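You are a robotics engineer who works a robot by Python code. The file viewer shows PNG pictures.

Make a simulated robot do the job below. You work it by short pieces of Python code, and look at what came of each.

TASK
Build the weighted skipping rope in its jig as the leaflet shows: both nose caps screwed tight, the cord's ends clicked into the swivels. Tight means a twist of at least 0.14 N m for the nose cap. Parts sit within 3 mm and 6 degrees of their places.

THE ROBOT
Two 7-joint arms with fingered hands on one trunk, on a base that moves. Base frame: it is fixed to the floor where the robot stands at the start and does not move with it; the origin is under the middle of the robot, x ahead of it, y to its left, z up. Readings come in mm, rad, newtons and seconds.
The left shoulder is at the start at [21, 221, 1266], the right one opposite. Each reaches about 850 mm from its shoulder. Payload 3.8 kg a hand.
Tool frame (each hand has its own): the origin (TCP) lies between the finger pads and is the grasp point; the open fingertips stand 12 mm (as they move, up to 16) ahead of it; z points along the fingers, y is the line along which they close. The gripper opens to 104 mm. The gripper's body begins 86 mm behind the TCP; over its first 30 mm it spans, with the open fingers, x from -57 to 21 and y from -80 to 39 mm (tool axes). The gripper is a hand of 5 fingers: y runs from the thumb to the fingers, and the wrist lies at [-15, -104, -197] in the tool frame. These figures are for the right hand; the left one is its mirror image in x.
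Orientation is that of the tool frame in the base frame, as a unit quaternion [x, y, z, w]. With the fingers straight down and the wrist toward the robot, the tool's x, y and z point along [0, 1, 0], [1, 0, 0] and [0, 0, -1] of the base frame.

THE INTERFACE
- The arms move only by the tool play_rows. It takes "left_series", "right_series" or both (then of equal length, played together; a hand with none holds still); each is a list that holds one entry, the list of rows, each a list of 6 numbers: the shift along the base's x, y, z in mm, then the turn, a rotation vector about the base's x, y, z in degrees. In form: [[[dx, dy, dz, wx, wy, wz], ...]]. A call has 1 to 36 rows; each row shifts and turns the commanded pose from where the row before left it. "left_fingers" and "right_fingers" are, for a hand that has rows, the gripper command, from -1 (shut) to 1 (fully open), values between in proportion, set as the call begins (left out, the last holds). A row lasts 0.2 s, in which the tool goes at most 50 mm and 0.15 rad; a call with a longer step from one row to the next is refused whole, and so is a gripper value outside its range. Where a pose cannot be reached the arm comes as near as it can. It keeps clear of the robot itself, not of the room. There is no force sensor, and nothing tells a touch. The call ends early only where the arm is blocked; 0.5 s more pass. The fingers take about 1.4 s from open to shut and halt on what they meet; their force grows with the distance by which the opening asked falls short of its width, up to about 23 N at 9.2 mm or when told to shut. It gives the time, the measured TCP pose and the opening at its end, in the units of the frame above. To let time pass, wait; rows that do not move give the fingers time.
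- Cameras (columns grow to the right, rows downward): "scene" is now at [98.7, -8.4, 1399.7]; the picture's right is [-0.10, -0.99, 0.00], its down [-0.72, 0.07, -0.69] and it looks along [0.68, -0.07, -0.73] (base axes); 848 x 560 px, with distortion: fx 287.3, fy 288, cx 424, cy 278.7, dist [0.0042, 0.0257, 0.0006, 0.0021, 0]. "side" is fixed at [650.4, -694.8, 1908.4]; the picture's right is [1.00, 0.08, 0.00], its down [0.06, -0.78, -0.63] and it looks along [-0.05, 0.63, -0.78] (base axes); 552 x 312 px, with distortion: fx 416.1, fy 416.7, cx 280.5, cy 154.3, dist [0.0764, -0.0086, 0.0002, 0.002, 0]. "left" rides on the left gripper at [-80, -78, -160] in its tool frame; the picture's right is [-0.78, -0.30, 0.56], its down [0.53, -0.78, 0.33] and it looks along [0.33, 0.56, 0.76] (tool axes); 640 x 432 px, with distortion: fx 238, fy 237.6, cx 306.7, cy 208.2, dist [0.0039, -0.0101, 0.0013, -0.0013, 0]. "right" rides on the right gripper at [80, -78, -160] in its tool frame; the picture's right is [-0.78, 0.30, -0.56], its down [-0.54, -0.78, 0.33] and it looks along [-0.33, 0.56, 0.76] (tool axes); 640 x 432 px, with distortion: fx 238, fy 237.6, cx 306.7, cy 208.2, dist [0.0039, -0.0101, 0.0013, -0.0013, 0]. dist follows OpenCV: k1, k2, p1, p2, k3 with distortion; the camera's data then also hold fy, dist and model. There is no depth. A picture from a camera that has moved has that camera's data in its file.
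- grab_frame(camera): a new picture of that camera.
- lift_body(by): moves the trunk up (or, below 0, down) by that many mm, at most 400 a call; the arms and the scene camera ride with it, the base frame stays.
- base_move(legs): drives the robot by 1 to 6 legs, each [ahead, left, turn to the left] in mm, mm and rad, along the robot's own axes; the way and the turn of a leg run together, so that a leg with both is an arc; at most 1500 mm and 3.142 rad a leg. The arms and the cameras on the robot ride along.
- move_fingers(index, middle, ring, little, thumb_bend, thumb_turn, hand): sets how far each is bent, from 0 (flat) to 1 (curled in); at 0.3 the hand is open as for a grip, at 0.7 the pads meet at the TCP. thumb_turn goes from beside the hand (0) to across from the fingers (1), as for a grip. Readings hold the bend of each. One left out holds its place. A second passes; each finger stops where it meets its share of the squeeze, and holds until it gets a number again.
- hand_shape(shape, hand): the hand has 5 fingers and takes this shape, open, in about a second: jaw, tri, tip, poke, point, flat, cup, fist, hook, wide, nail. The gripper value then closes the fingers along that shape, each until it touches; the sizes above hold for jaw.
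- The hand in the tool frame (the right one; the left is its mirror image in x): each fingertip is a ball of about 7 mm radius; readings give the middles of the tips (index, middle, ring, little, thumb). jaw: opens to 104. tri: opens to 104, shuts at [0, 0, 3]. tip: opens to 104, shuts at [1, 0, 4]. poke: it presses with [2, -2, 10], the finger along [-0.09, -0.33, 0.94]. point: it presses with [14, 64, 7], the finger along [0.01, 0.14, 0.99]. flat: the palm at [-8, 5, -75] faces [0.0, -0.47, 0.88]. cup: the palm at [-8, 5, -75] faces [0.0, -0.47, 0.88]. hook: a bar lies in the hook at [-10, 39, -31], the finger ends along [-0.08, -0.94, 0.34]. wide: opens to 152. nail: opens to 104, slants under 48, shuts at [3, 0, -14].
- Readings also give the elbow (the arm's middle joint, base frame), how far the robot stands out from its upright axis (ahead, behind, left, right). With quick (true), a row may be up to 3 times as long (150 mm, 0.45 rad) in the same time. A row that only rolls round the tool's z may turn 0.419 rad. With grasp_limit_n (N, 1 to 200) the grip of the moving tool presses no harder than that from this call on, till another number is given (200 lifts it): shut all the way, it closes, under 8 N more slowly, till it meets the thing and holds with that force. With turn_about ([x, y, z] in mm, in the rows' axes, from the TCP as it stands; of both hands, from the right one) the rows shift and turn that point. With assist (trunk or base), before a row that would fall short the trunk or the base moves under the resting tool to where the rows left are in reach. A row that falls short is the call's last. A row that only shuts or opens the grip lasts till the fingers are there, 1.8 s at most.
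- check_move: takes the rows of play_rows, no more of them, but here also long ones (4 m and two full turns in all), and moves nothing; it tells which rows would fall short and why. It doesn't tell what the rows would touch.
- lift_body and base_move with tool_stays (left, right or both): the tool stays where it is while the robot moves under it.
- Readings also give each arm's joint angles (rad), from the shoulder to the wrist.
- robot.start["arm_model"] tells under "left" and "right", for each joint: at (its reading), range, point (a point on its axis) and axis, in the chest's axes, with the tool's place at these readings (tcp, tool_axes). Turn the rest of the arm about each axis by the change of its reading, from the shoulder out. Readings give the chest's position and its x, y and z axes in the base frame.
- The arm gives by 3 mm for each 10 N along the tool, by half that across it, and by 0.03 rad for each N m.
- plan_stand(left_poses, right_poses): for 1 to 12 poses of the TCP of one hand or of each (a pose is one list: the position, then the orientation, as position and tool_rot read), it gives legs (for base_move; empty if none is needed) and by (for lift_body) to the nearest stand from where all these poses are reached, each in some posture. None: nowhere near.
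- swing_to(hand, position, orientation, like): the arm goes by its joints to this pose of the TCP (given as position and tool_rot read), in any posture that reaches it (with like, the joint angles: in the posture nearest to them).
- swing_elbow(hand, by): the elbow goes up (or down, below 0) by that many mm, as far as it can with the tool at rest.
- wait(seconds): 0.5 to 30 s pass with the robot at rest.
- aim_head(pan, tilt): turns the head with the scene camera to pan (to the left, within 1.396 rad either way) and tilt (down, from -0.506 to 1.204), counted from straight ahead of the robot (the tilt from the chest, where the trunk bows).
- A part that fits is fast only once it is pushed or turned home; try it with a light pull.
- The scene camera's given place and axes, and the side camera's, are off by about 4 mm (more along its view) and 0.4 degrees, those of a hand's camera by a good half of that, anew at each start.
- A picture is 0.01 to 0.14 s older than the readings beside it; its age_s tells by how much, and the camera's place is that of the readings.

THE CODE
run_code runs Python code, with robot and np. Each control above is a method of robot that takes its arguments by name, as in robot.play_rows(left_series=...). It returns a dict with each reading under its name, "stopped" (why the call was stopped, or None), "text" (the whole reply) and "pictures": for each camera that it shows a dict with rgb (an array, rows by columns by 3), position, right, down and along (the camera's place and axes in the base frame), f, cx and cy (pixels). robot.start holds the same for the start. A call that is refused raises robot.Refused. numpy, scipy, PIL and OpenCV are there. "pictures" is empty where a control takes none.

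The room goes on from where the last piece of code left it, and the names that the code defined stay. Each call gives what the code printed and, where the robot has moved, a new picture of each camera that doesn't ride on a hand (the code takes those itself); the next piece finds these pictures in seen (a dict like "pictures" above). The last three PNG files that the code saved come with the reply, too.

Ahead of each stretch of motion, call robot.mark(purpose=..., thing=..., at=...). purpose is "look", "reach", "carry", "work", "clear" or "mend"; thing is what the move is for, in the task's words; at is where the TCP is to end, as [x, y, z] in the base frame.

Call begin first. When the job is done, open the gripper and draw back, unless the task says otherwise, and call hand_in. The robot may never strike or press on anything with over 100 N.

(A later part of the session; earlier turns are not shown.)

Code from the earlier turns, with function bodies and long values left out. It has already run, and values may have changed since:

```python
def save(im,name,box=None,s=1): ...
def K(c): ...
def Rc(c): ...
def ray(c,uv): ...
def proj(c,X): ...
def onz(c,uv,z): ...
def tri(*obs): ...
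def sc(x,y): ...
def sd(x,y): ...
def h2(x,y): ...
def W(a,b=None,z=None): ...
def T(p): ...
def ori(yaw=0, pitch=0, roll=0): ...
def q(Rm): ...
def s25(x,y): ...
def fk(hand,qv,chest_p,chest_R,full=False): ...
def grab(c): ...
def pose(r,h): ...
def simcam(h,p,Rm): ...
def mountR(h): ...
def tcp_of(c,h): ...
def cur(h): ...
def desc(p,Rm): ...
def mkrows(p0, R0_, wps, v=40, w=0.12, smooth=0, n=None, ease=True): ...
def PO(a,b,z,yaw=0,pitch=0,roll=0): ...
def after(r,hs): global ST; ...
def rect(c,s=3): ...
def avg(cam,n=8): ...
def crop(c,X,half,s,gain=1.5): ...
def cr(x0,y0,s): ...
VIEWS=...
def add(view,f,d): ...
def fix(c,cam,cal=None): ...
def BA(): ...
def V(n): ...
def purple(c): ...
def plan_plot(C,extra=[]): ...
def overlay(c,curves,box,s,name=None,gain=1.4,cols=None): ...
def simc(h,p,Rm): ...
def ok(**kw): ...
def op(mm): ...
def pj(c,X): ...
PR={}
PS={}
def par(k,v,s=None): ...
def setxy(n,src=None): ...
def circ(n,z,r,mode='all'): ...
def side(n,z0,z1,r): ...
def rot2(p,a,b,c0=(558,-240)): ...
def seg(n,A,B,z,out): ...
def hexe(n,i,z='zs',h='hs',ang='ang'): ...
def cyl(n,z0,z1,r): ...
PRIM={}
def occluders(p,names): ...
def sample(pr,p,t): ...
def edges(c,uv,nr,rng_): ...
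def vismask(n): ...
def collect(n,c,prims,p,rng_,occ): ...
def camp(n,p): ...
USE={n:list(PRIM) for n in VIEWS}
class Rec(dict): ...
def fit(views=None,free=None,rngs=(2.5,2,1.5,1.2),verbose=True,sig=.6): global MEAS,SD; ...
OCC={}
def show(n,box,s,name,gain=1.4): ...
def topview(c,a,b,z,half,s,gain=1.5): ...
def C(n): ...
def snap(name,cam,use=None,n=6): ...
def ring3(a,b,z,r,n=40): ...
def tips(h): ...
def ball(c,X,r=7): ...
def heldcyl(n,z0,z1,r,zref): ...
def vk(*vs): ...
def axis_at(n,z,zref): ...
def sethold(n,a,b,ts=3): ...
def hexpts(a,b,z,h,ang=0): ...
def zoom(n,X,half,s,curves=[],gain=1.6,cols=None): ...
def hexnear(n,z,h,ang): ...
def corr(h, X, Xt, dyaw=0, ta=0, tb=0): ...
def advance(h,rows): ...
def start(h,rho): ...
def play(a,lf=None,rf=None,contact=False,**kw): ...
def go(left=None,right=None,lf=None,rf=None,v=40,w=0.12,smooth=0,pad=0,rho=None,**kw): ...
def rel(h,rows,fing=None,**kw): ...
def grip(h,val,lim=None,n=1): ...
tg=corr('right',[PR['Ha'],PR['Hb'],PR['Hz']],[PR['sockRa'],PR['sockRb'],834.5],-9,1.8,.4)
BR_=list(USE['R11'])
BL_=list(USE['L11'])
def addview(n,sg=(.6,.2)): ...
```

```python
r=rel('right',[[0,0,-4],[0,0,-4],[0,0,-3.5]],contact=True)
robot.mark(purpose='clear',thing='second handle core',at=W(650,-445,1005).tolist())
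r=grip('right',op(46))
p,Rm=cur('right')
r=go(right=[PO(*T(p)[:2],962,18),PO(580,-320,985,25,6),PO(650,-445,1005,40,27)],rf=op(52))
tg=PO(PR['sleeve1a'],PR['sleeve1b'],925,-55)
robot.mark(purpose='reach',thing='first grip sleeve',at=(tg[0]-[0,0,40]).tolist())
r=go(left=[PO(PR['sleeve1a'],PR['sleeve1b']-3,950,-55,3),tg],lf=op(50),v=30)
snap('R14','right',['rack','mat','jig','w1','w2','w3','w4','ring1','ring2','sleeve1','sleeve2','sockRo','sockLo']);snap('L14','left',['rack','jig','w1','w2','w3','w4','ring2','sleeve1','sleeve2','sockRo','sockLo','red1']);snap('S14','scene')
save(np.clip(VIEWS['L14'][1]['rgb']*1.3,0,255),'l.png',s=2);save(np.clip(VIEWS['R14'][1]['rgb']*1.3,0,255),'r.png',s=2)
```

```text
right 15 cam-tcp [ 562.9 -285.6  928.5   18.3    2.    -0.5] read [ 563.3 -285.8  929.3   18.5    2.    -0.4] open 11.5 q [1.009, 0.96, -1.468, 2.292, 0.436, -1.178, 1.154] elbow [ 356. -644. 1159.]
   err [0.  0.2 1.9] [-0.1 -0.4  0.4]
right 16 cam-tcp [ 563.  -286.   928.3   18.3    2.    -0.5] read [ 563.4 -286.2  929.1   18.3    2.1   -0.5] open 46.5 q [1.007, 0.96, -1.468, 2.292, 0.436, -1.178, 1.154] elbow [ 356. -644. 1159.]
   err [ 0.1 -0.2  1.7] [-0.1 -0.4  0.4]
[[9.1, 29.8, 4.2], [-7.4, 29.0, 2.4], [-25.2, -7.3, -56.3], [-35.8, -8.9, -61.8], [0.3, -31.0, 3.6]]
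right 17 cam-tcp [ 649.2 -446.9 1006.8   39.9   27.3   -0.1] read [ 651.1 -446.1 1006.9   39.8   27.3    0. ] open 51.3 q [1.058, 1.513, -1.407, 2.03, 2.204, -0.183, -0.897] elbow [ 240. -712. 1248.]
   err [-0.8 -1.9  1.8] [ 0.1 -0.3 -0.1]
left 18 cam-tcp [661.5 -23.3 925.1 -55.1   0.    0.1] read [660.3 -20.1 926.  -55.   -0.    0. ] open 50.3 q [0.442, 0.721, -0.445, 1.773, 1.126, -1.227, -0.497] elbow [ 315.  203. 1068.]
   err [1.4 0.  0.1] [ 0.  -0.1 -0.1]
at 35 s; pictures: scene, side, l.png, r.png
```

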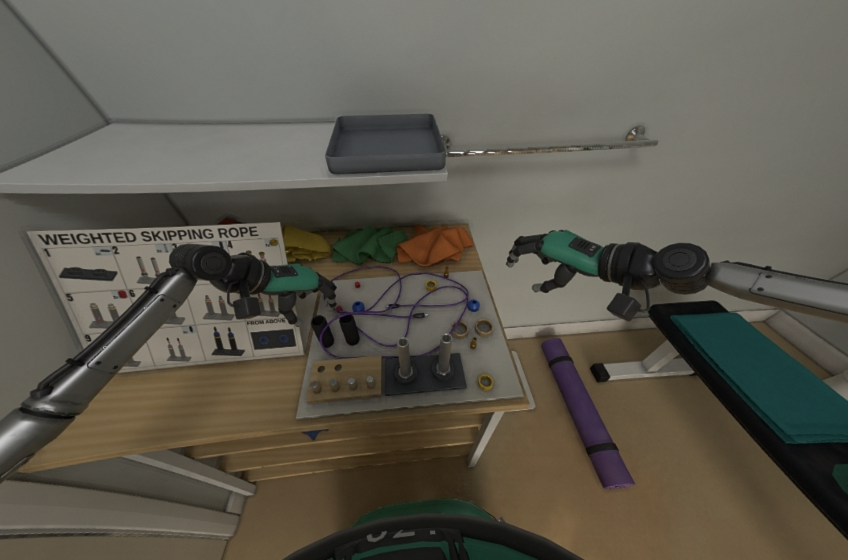

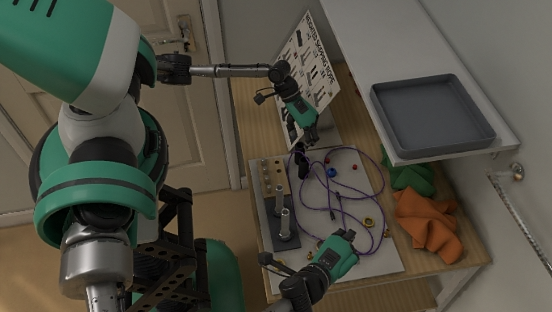

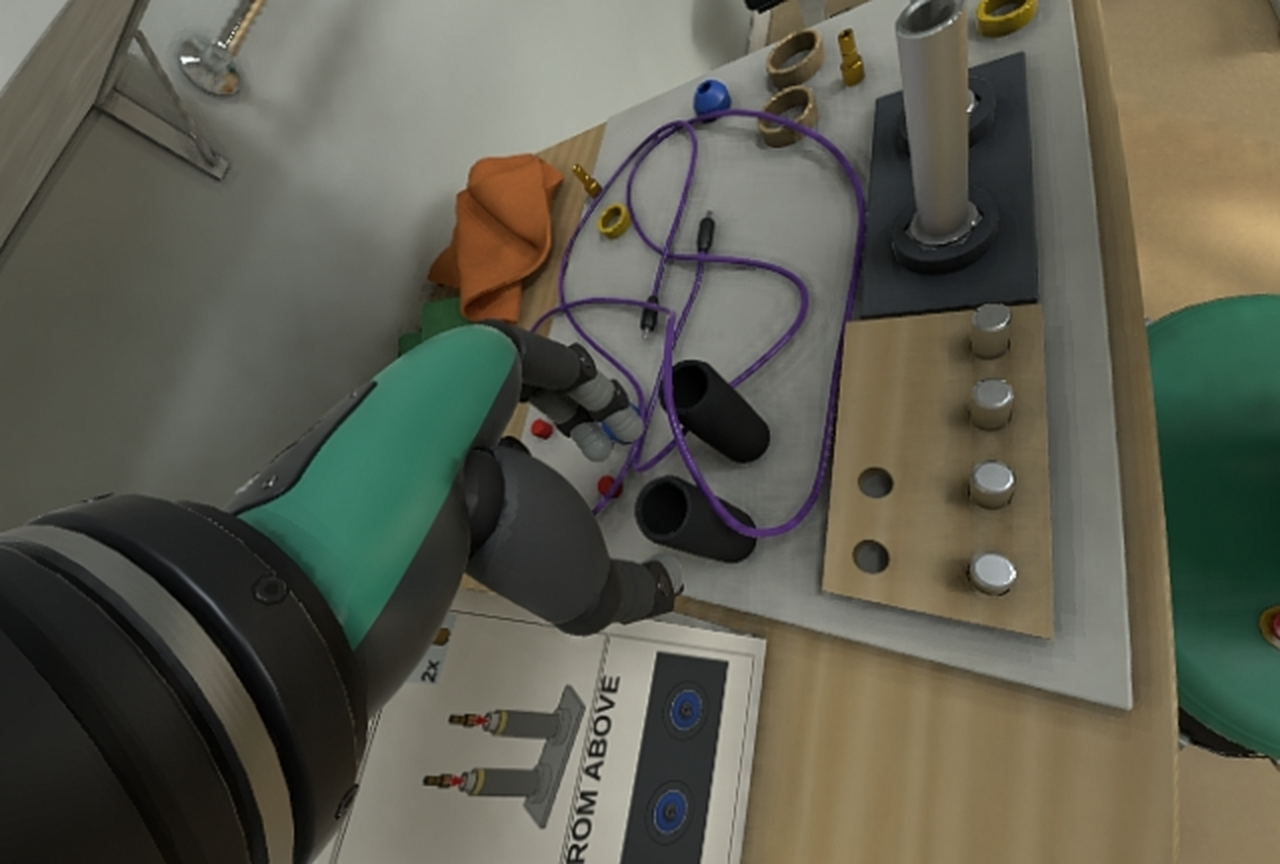

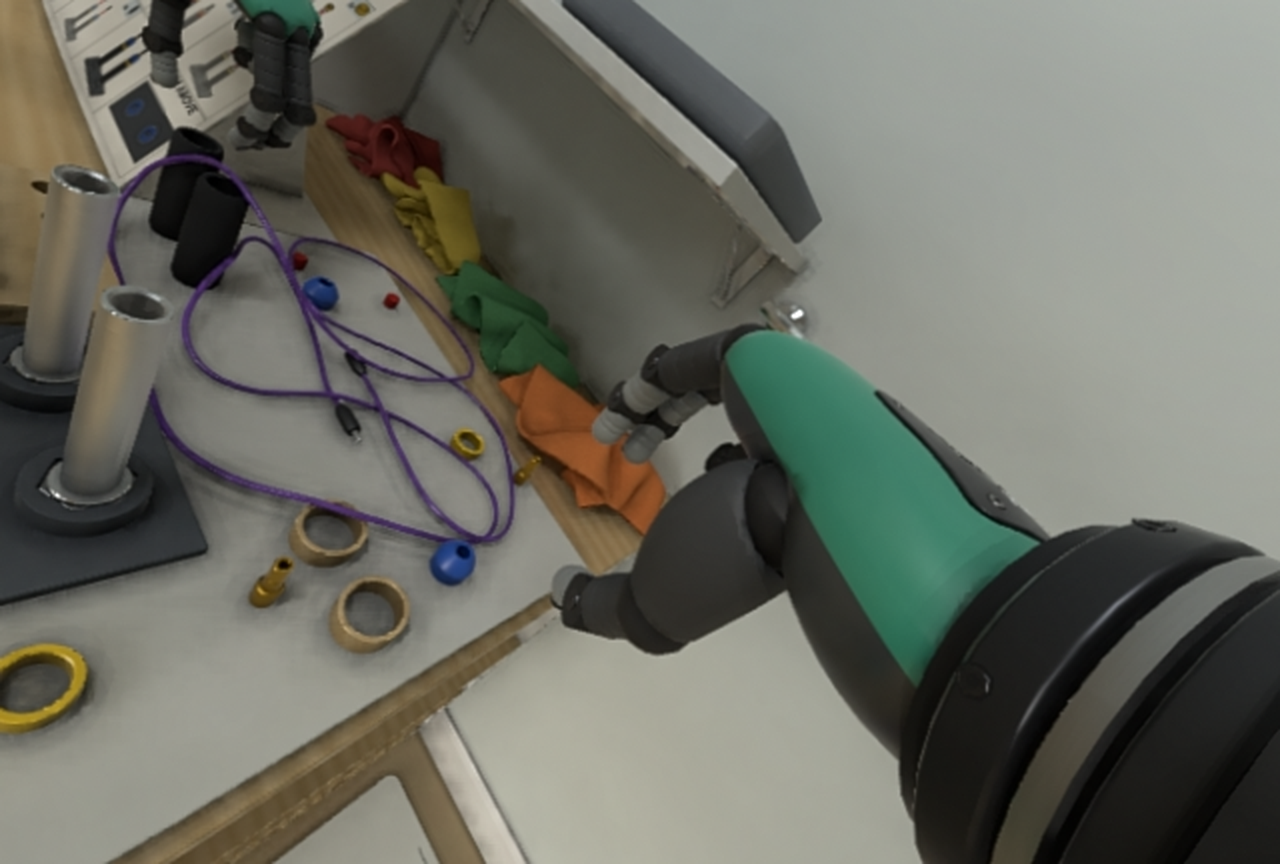

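```python
for n,s in (('tL','sockL'),('tR','sockR')):
    par(n+'a',PR[s+'a']);par(n+'b',PR[s+'b']);PRIM[n]=[circ(n,'zt','rc','far'),side(n,'zs2','zt','rc')]
par('zt',944.2);par('zs2',836)
_occ=occluders
def occluders(p,names):
    o=_occ(p,[n for n in names if n not in('tL','tR')])
    return o+[(n,p[n+'a'],p[n+'b'],830,946,12.5) for n in('tL','tR') if n in names]
for v in('R14','L14'): USE[v]+=['tL','tR']
USE['S14']=['rack','jig','mat','w1','w2','w3','w4','ring1','ring2','sleeve1','sleeve2','sockRo','sockLo','red1','tL','tR']
USE['L10']=['rack','mat','w1','w2','w3','w4','ring2','sleeve1','sleeve2','red1','sockLo','tL','ring1']
for v in ['R5','R6','L6','R7','L7','R8','L8','R9','L9','R11','L11','R12','L12','R13','L13']: USE[v]=[k for k in USE[v] if k!='H']
USE['R11']+=['tL'];USE['R11'].remove('sockL');OCC['R11']=[]
GV=['S0','D0','L0','L1','L2','R0','R1','L3','R3','S3','R4','R6','R11','L10','R14','L14','S14']
fit(GV,rngs=(2,1.5,1.2))
X=W(PR['tRa'],PR['tRb'],945)
a=[zoom('R14',X,25,9,[ring3(PR['tRa'],PR['tRb'],945.7,r_,24) for r_ in (7,9)]),zoom('R11',W(PR['tLa'],PR['tLb'],945),25,9,[ring3(PR['tLa'],PR['tLb'],945.7,r_,24) for r_ in (7,9)]),zoom('L14',W(PR['sleeve1a'],PR['sleeve1b'],899),25,9,[ring3(PR['sleeve1a'],PR['sleeve1b'],899,r_,24) for r_ in (12,)],3.5)]
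b=[zoom('R14',W(PR['sw1a'],PR['sw1b'],828),25,9),zoom('R14',W(PR['ring1a'],PR['ring1b'],815),25,9),zoom('R14',W(PR['cap2a'],PR['cap2b'],820),25,9)]
save(np.vstack([np.hstack(a),np.hstack(b)]),'c.png')
```

```text
S0 592 mad 0.14 [ 0.04 -0.01 -0.13 -0.04  0.01 -0.04]
D0 482 mad 0.14 [-0.04 -0.    0.02  0.06 -0.02 -0.02]
L0 481 mad 0.14 [-0.22  0.16  0.06 -0.01  0.05 -0.04]
L1 454 mad 0.12 [ 0.31 -0.26  0.6  -0.04  0.03 -0.02]
L2 248 mad 0.17 [ 0.12  0.46 -0.22 -0.07 -0.06  0.  ]
R0 594 mad 0.15 [ 0.24 -0.47 -0.04  0.   -0.01  0.  ]
R1 388 mad 0.15 [ 0.27  0.04 -0.11 -0.1  -0.06  0.01]
L3 658 mad 0.13 [-0.31 -0.13 -0.25  0.07  0.02 -0.06]
R3 442 mad 0.14 [-0.75 -0.04  0.01  0.06  0.02 -0.  ]
S3 569 mad 0.14 [ 0.01  0.03  0.05 -0.02  0.01  0.04]
R4 373 mad 0.16 [ 0.46  0.26  0.31 -0.06 -0.08 -0.01]
R6 419 mad 0.15 [-0.26  0.24  0.58  0.11  0.02 -0.03]
R11 410 mad 0.15 [ 0.45 -0.01 -0.85  0.06 -0.02  0.04]
L10 470 mad 0.14 [-0.24 -0.12  0.15  0.06  0.04 -0.  ]
R14 256 mad 0.19 [-0.44  0.16  0.28  0.04  0.03 -0.04]
L14 477 mad 0.15 [ 0.33  0.31 -0.58 -0.11 -0.14  0.26]
S14 469 mad 0.17 [ 0.04 -0.17  0.1  -0.02  0.02  0.05]
scene [ 2.88 -3.44 -0.98 -0.31  0.12  0.11] -0.0
side [-1.33 -0.18  2.45  0.22 -0.1  -0.06] 0.0
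left [-1.19  3.7  -1.46 -0.07  0.01  0.04] -0.0
right [ 1.03  1.5   2.2   0.15 -0.17 -0.02] 0.0
ang -0.2(0.1), base0 0.0(0.0), base1 0.0(0.0), base2 0.0(0.0), core1a 659.2(0.6), core1b -338.1(0.6), core2a 659.0(0.7), core2b -398.1(0.7), hole1a 585.6(0.5), hole1b -23.4(0.5), hole2a 585.4(0.5), hole2b -59.3(0.5), hs 15.6(0.0), jf 599.6(0.6), jl -164.0(31.6), jn 519.9(0.6), jr -327.5(0.6), kf 604.6(0.6), kl -3.4(0.5), kr -151.0(0.5), mf 862.9(0.9), ml 15.9(0.6), rc 11.0(0.0), red1a 832.7(0.8), red1b -84.1(0.6), red2a 751.7(0.7), red2b -43.0(0.7), rh 7.8(0.0), ring1a 526.3(0.6), ring1b -368.8(0.6), ring2a 810.1(0.8), ring2b -287.0(0.7), ro 15.4(0.1), rred 6.8(0.1), rs 23.7(0.1), rsi 13.4(0.1), rsl 16.0(0.0), rw 6.5(0.0), sleeve1a 660.5(0.6), sleeve1b -23.8(0.5), sleeve2a 660.0(0.6), sleeve2b -83.5(0.5), sockLa 559.7(0.5), sockLb -203.0(0.5), sockRa 559.4(0.6), sockRb -282.8(0.6), tLa 559.6(0.5), tLb -203.1(0.5), tRa 559.9(0.6), tRb -283.1(0.6), w1a 540.7(0.5), w1b -22.7(0.5), w2a 540.6(0.5), w2b -58.6(0.5), w3a 540.5(0.5), w3b -94.3(0.5), w4a 540.6(0.5), w4b -131.0(0.5), zc 934.6(0.9), zj 815.1(0.9), zm 808.2(1.0), zr 824.5(0.9), zred 821.4(1.0), zred0 810.0(1.0), zring 814.9(0.9), zring0 808.8(0.9), zs 830.1(0.9), zs2 849.2(31.6), zsl 893.1(0.9), zsl0 812.1(0.9), zsli 897.5(0.9), zt 942.3(0.9), zw 851.7(0.9)
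at 35 s; pictures: c.png
```

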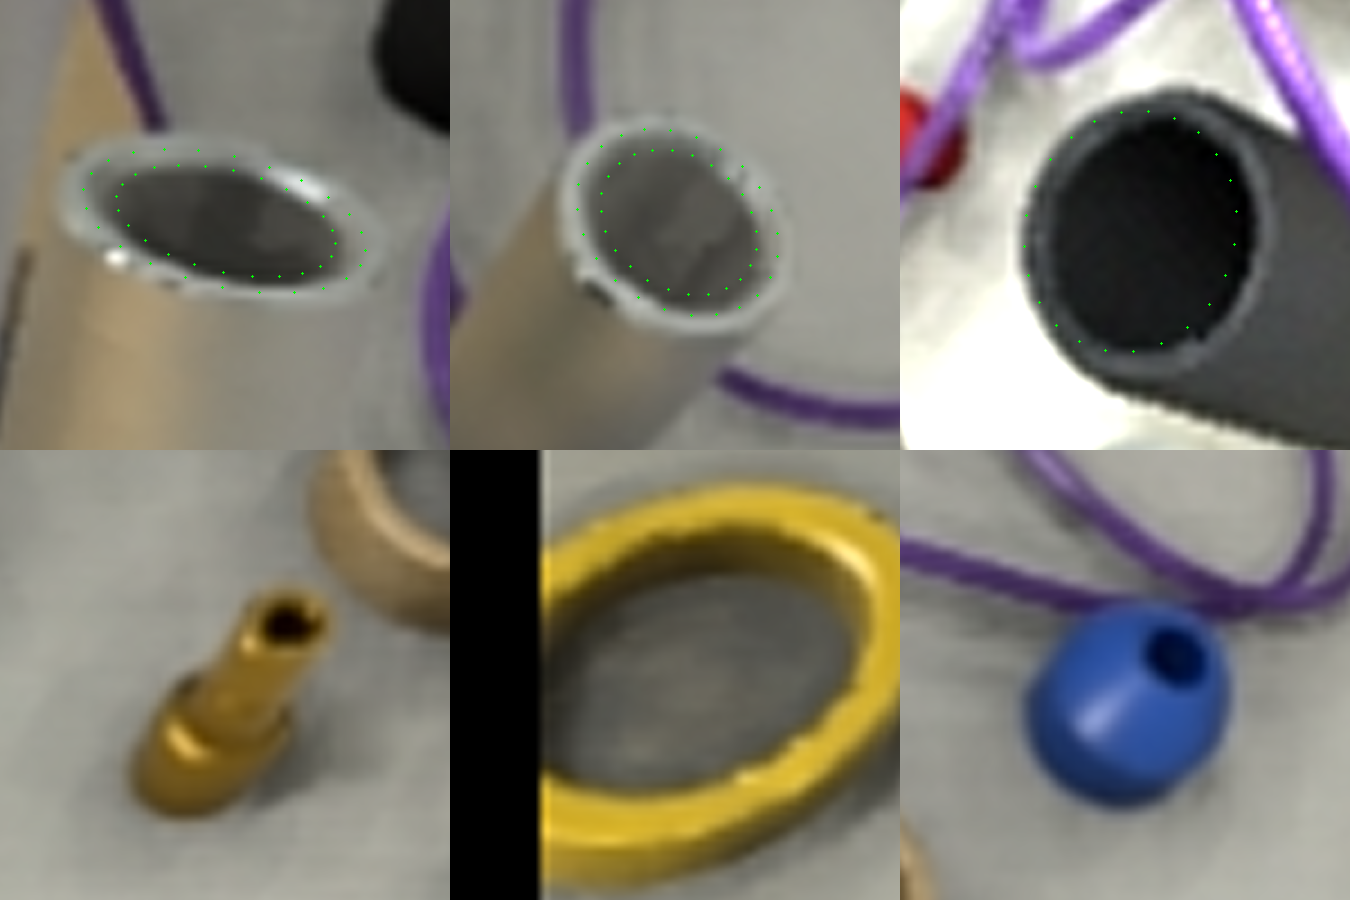

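```python
par('zs2',836,1e-3);par('jl',-160,1e-3)
def gpose(a,b,z,yaw,pitch=0,roll=0,yo=0.,xo=0.):
    Rm=ori(yaw,pitch,roll);return (W(a,b,z)-Rm@np.array([xo,yo,0]),Rm)
tg=gpose(PR['sleeve1a'],PR['sleeve1b'],886,-55,yo=.5)
r=go(left=[tg],v=15)
snap('L15','left',['rack','jig','w1','w2','w3','w4','ring2','sleeve2','sleeve1','sockLo']);snap('R15','right',USE['R14'])
fit(['L15','R15'],free=vk('L15','R15'),rngs=(2.5,1.5,1.2))
def tipc(n,h): return [ball(C(n),x) for x in tips(h)[[0,1,4]]]
X=W(PR['sleeve1a'],PR['sleeve1b'],890);cs=[ring3(PR['sleeve1a'],PR['sleeve1b'],897.5,14)]
save(np.hstack([zoom('L15',X,65,5,cs+tipc('L15','left'),2),zoom('R15',X,46,650/92,cs+tipc('R15','left'),2)]),'c.png')
```

```text
left 19 cam-tcp [659.5 -22.4 885.9 -55.    0.    0.1] read [658.6 -22.8 886.2 -55.   -0.1   0.2] open 50.3 q [0.398, 0.698, -0.469, 1.712, 1.103, -1.148, -0.555] elbow [ 307.  197. 1058.]
   err [-0.8  1.  -0.1] [ 0.  -0.1 -0. ]
L15 415 mad 0.2 [-0.41 -1.54  0.15  0.01 -0.03 -0.06]
R15 248 mad 0.22 [-0.44  0.08  0.06  0.05  0.04 -0.07]
at 36 s; pictures: scene, side, c.png
```

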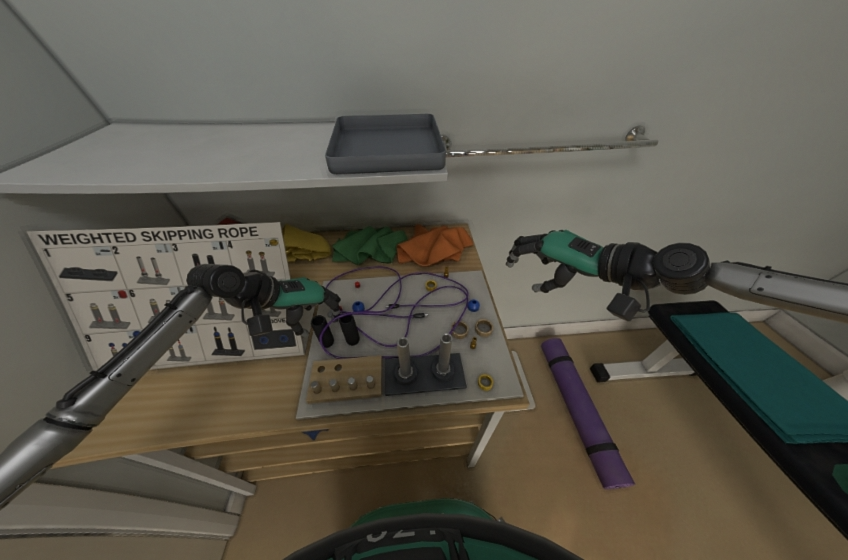

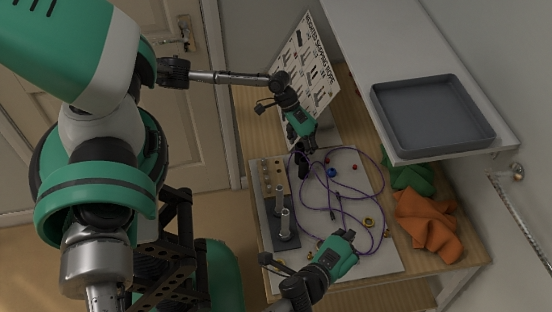

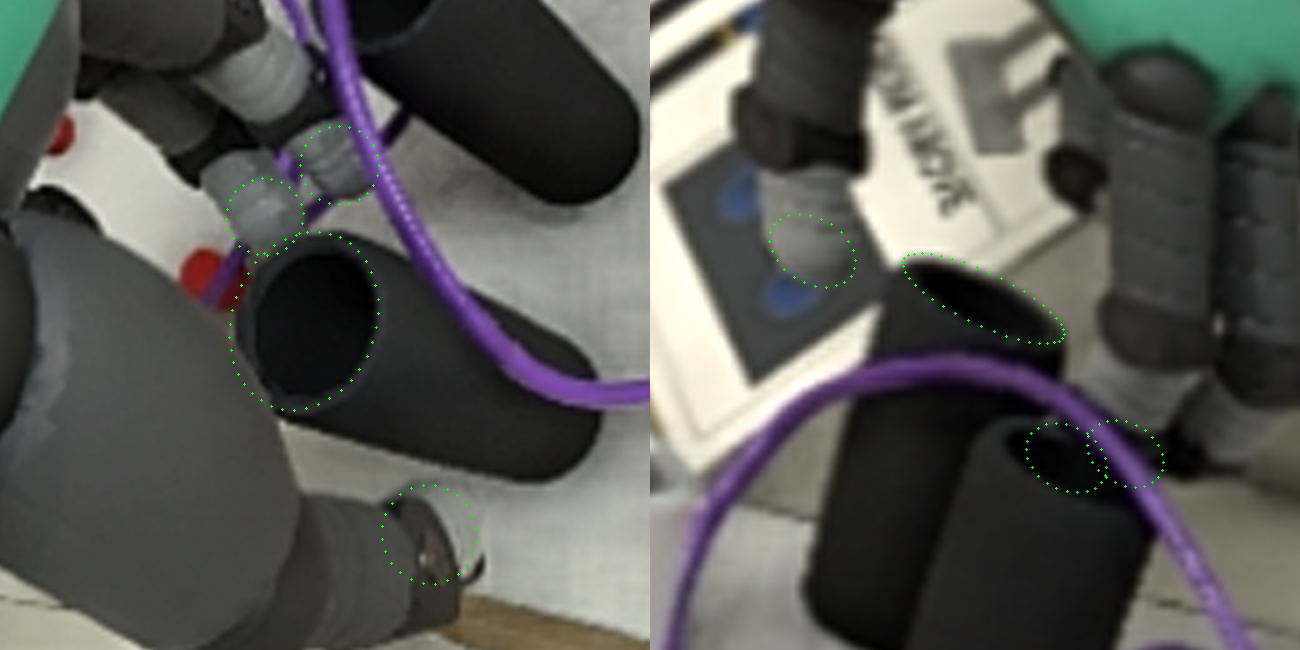

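```python
def vtcp(n):
    cam=VIEWS[n][0];p={**PR,**{'%s%d'%(cam,i):0 for i in range(6)}};return tcp_of(camp(n,p),cam)
print(desc(*vtcp('L15')))
r=go(left=[gpose(PR['sleeve1a'],PR['sleeve1b'],886,-55,yo=.5)],lf=-1,pad=5,grasp_limit_n=15);print(r['left_fingertips'])
snap('L16','left',['rack','jig','w1','w2','w3','w4','ring2','sleeve2','sockLo'])
robot.mark(purpose='carry',thing='first grip sleeve onto the right core',at=W(PR['tRa'],PR['tRb'],908).tolist())
tg=gpose(PR['tRa'],PR['tRb'],886+(PR['zt']+1.5+5-PR['zm']),-55,yo=.5);print(desc(*tg))
wp=[PO(662,-21,930,-55),PO(662,-21,1000,-55),PO(640,-70,1040,-55),PO(575,-240,1048,-55),PO(*T(tg[0])[:2],1042,-55),tg]
r=go(left=wp,v=25);print(r['left_fingertips'])
snap('L17','left',['rack','jig','ring1','ring2','sockRo','sockLo','tL','mat']);snap('R17','right',['mat','jig','ring1','ring2','sockRo','sockLo','tL','tR']);snap('S17','scene')
save(np.clip(VIEWS['L17'][1]['rgb']*1.3,0,255),'l.png',s=2);save(np.clip(VIEWS['R17'][1]['rgb']*1.3,0,255),'r.png',s=2)
```

```text
[659.8 -23.8 886.4 -55.1  -0.    0.1]
left 20 cam-tcp [659.7 -23.4 886.8 -55.1   0.    0.1] read [658.6 -22.6 887.7 -55.   -0.1   0.2] open 21.1 q [0.398, 0.698, -0.469, 1.712, 1.103, -1.15, -0.553] elbow [ 311.  197. 1060.]
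   err [-0.7  0.2  0.8] [ 0.  -0.1 -0.1]
[[-8.6, 16.3, 4.2], [8.9, 18.9, 4.2], [24.6, -6.1, -64.1], [35.1, -6.3, -69.1], [1.2, -20.4, 3.2]]
[ 559.6 -282.7 1026.5  -55.    -0.     0. ]
left 21 cam-tcp [ 559.7 -284.4 1027.2  -55.1    0.2   -0.1] read [ 559.3 -281.5 1028.   -55.2    0.3    0. ] open 19.9 q [0.75, 0.274, -0.901, 2.04, 0.691, -1.524, 0.248] elbow [ 405.   78. 1061.]
   err [ 0.2 -1.7  0.7] [-0.3 -0.  -0.1]
[[-9.3, 15.1, 4.6], [8.4, 17.9, 4.0], [24.7, -4.1, -66.2], [37.2, -6.3, -71.2], [1.2, -20.4, 3.2]]
at 43 s; pictures: scene, side, l.png, r.png
```

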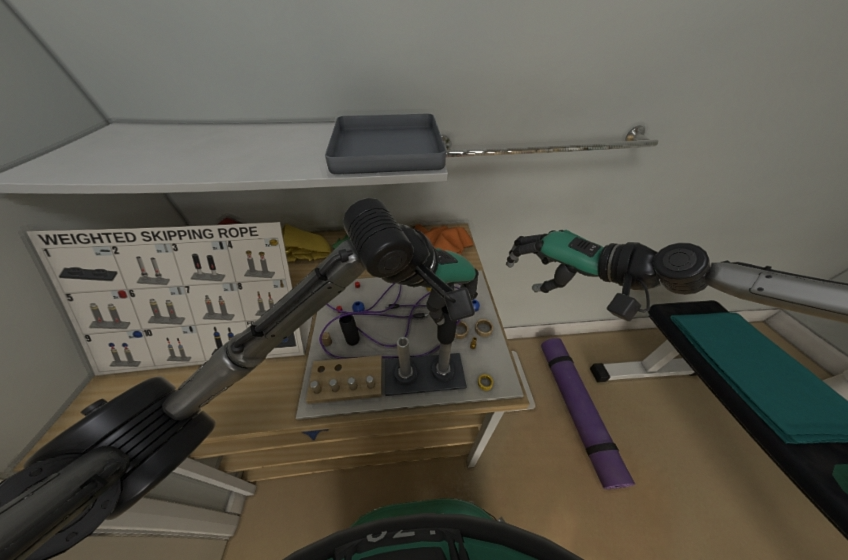

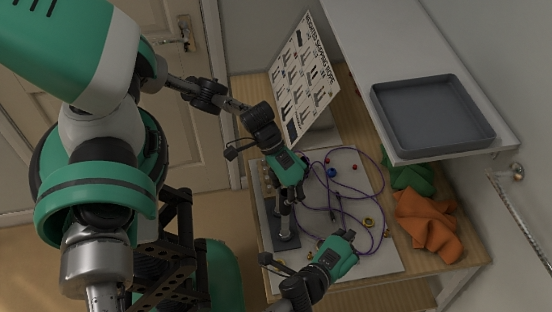

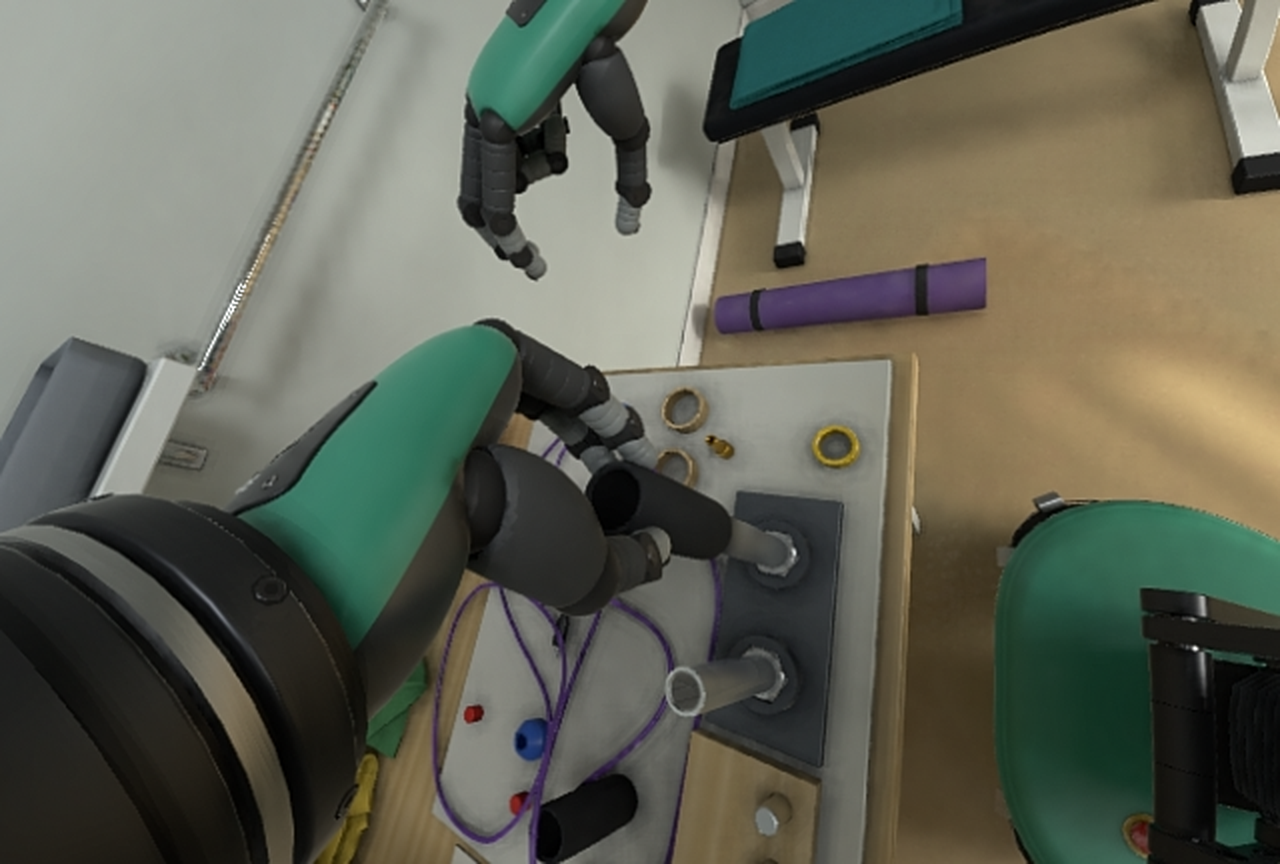

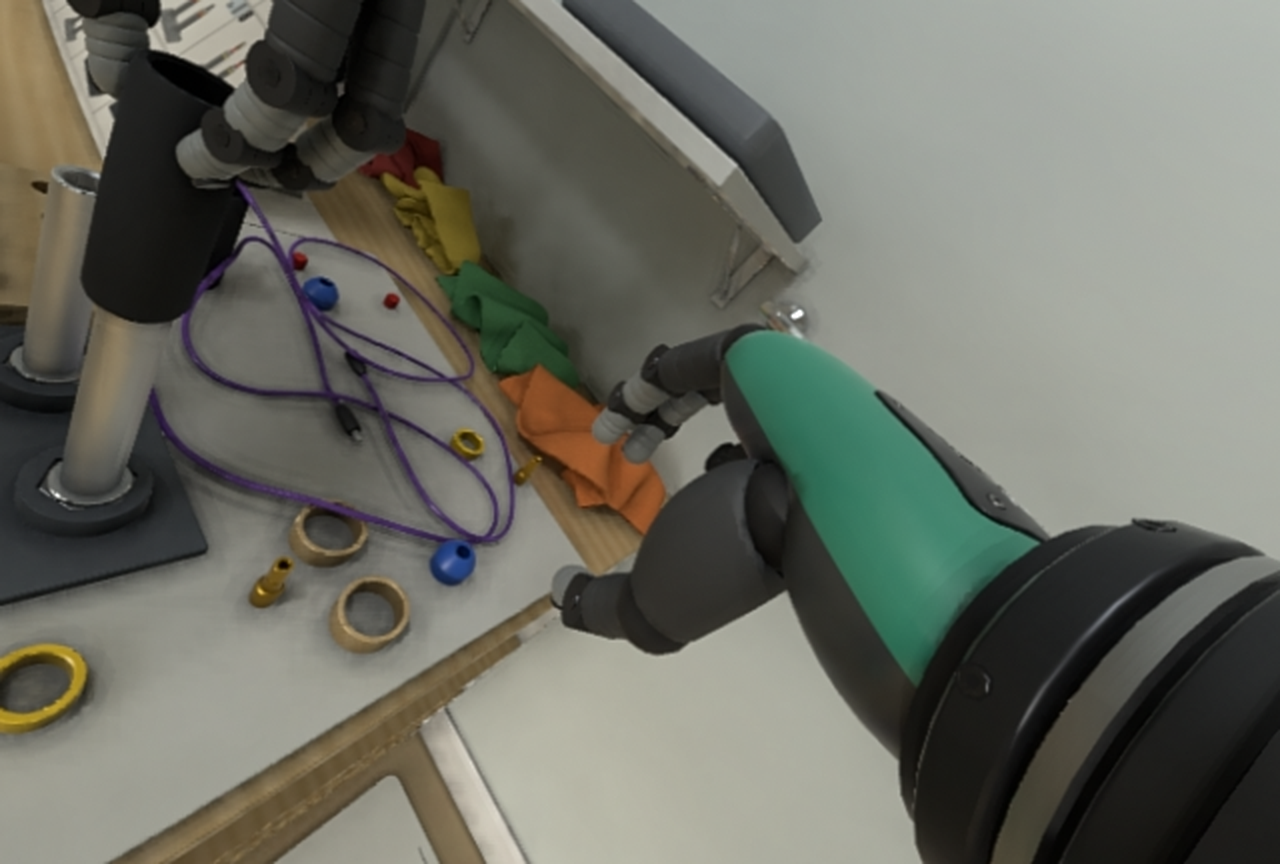

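```python
def heldcirc(n,z,r,mode,zref):
    g=lambda p,v:p[v] if isinstance(v,str) else v
    return ('circ',n,lambda p:(p[n+'a']+(g(p,z)-zref)*p[n+'ta']/57.3,p[n+'b']+(g(p,z)-zref)*p[n+'tb']/57.3,g(p,z),g(p,r)),mode)
def fitheld(vs,tgt,extra=['Hz'],rngs=(4,3,2,1.5,1.2)):
    for v in vs:
        if 'H' in USE[v]: USE[v].remove('H')
    fit(vs,free=vk(*vs),rngs=(2.5,1.5,1.2),verbose=False)
    for v in vs: USE[v].append('H')
    fit(vs,free=['Ha','Hb','Hta','Htb']+extra,rngs=rngs[:-2],verbose=False)
    fit(vs,free=vk(*vs)+['Ha','Hb','Hta','Htb']+extra,rngs=rngs[-2:])
    print('OFF %.2f %.2f tilt %.1f %.1f'%(PR['Ha']-PR[tgt+'a'],PR['Hb']-PR[tgt+'b'],PR['Hta'],PR['Htb']))
def showat(vs,X,halfs,size=600,gain=2,name='d.png'):
    out=[]
    for v,h_ in zip(vs,halfs):
        u=pj(C(v),W(np.array([X])))[0].round().astype(int);out.append(show(v,(u[0]-h_,u[1]-h_,u[0]+h_,u[1]+h_),size/2/h_,None,gain)[:size-1,:size-1])
    save(np.hstack(out),name)
sethold('H',PR['tRa'],PR['tRb']-1);par('Hz',953)
PRIM['H']=[heldcyl('H',952,1025,'rsl',944),heldcirc('H','Hz','rsl','near',944)]
PRIM['tLs']=[side('tL','zs2',935,'rc')] if False else [('side','tL',lambda p:(p['tLa'],p['tLb'],836,925,p['rc']),None)]
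PRIM['tRs']=[('side','tR',lambda p:(p['tRa'],p['tRb'],836,925,p['rc']),None)]
USE['R17']=['jig','ring1','ring2','sockRo','tRs','red1'];USE['L17']=['rack','jig','ring1','sockRo','sockLo','tL','red1','w4']
fitheld(['L17','R17'],'tR');showat(['L17','R17'],[PR['Ha'],PR['Hb'],975],[60,85])
```

```text
L17 222 mad 0.17 [ 0.36  0.28 -0.09  0.25  0.06 -0.24]
R17 150 mad 0.24 [ 0.13 -0.25  0.29  0.12  0.09 -0.09]
Ha 560.2(0.2), Hb -281.5(0.3), Hta -0.7(0.3), Htb 0.1(0.4), Hz 950.4(0.5)
OFF 0.33 1.64 tilt -0.7 0.1
at 43 s; pictures: d.png
```

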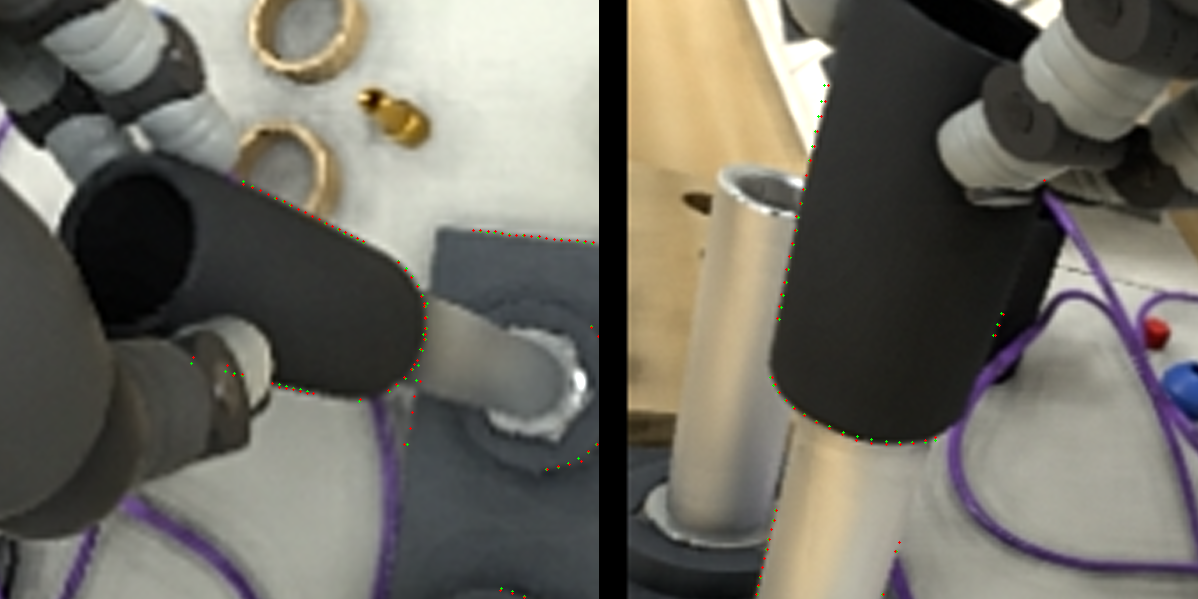

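```python
r=rel('left',[[-.4,-1.5,-1],[0,0,0],[0,0,-4],[0,0,-5],[0,0,-6]]);print(r['left_fingertips'])
snap('L18','left',USE['L17']);snap('R18','right',USE['R17']);PR['Hz']-=16;PR['Hb']-=1.5;PR['Ha']-=.4
PRIM['H']=[heldcyl('H',937,1009,'rsl',944),heldcirc('H','Hz','rsl','near',944)]
fitheld(['L18','R18'],'tR');showat(['L18','R18'],[PR['Ha'],PR['Hb'],965],[60,85])
```

```text
left 22 cam-tcp [ 560.5 -282.5 1012.1  -55.1    0.2    0.1] read [ 559.5 -282.4 1011.   -55.2    0.3    0. ] open 19.9 q [0.723, 0.288, -0.918, 2.033, 0.67, -1.487, 0.239] elbow [ 396.   82. 1057.]
   err [1.1 1.8 1.5] [-0.1 -0.2 -0.1]
[[-9.3, 15.1, 4.6], [8.4, 17.9, 4.0], [24.7, -4.1, -66.2], [37.2, -6.3, -71.2], [1.2, -20.4, 3.2]]
L18 214 mad 0.19 [ 0.53 -0.42  0.34 -0.01 -0.13  0.06]
R18 151 mad 0.22 [ 0.1  -0.22  0.34  0.12  0.09 -0.1 ]
Ha 559.9(0.2), Hb -281.8(0.3), Hta -0.2(0.3), Htb 0.5(0.4), Hz 935.4(0.5)
OFF 0.08 1.35 tilt -0.2 0.5
at 45 s; pictures: scene, side, d.png
```

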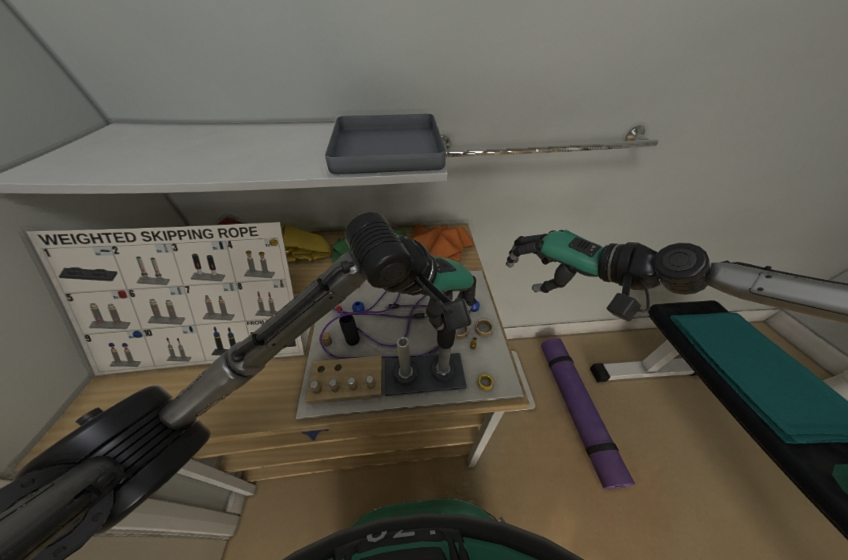

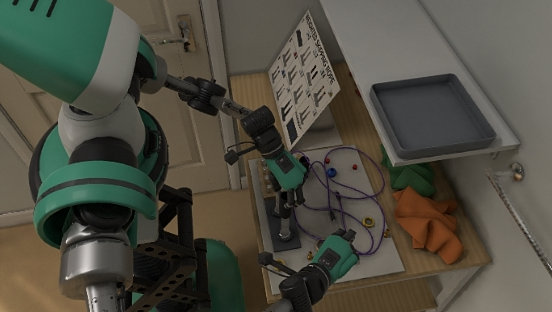

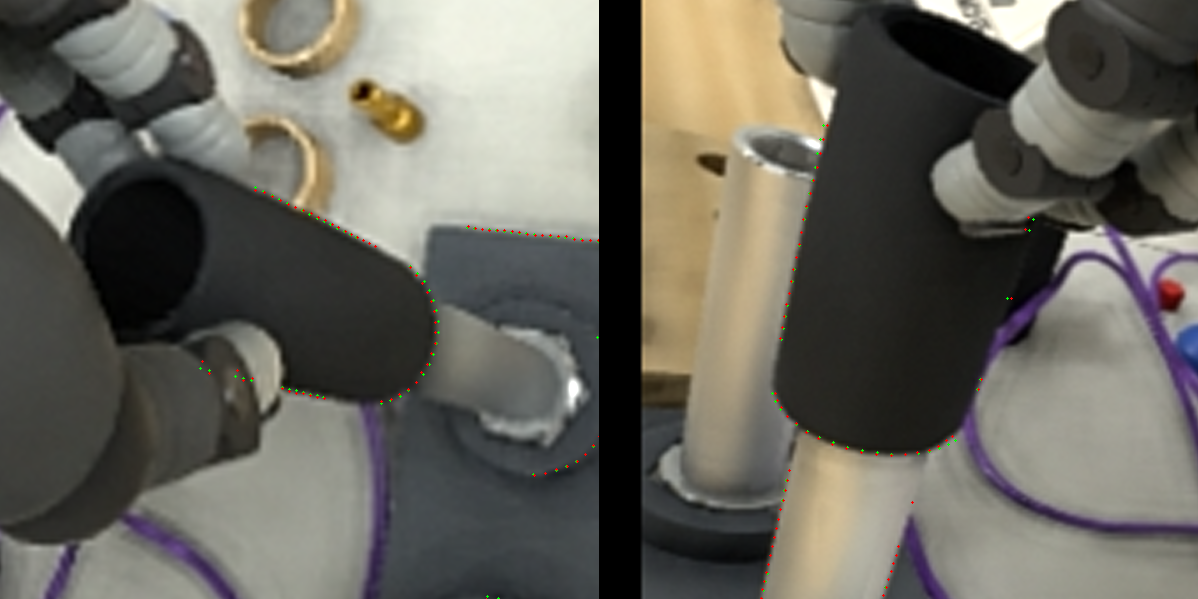

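```python
robot.mark(purpose='work',thing='first grip sleeve, slid down the core',at=W(PR['tRa'],PR['tRb'],908).tolist())
r=rel('left',[[0,-.5,-8]]+[[0,0,-14]]*6+[[0,0,-7],[0,0,-4.5]],contact=True);print(r['left_fingertips'])
snap('L19','left',['jig','ring1','sockRo','sockLo','tL']);snap('R19','right',['jig','ring1','ring2','sockRo','red1'])
fit(['L19','R19'],free=vk('L19','R19'),rngs=(2.5,1.5,1.2))
cs=[ring3(PR['tRa'],PR['tRb'],830.1+90,14),ring3(PR['tRa'],PR['tRb'],832,16)];X=W(PR['tRa'],PR['tRb'],885)
save(np.hstack([zoom('L19',X,60,5,cs,2),zoom('R19',X,75,4,cs,2)]),'c.png')
```

```text
left 23 cam-tcp [ 558.3 -285.3  909.4  -55.2    0.5    0.1] read [ 558.8 -284.   912.2  -55.2    0.4    0.1] open 20.0 q [0.574, 0.342, -1.009, 1.916, 0.55, -1.232, 0.176] elbow [ 359.   96. 1030.]
   err [-1.3 -0.5  2. ] [-0.3 -0.3 -0.2]
[[-9.3, 15.1, 4.6], [8.4, 17.9, 4.0], [24.7, -4.1, -66.2], [37.2, -6.3, -71.2], [1.2, -20.4, 3.2]]
L19 148 mad 0.23 [-0.12  0.   -0.48 -0.   -0.    0.04]
R19 71 mad 0.26 [-0.06 -0.06  0.27  0.08  0.03 -0.05]
at 47 s; pictures: scene, side, c.png
```

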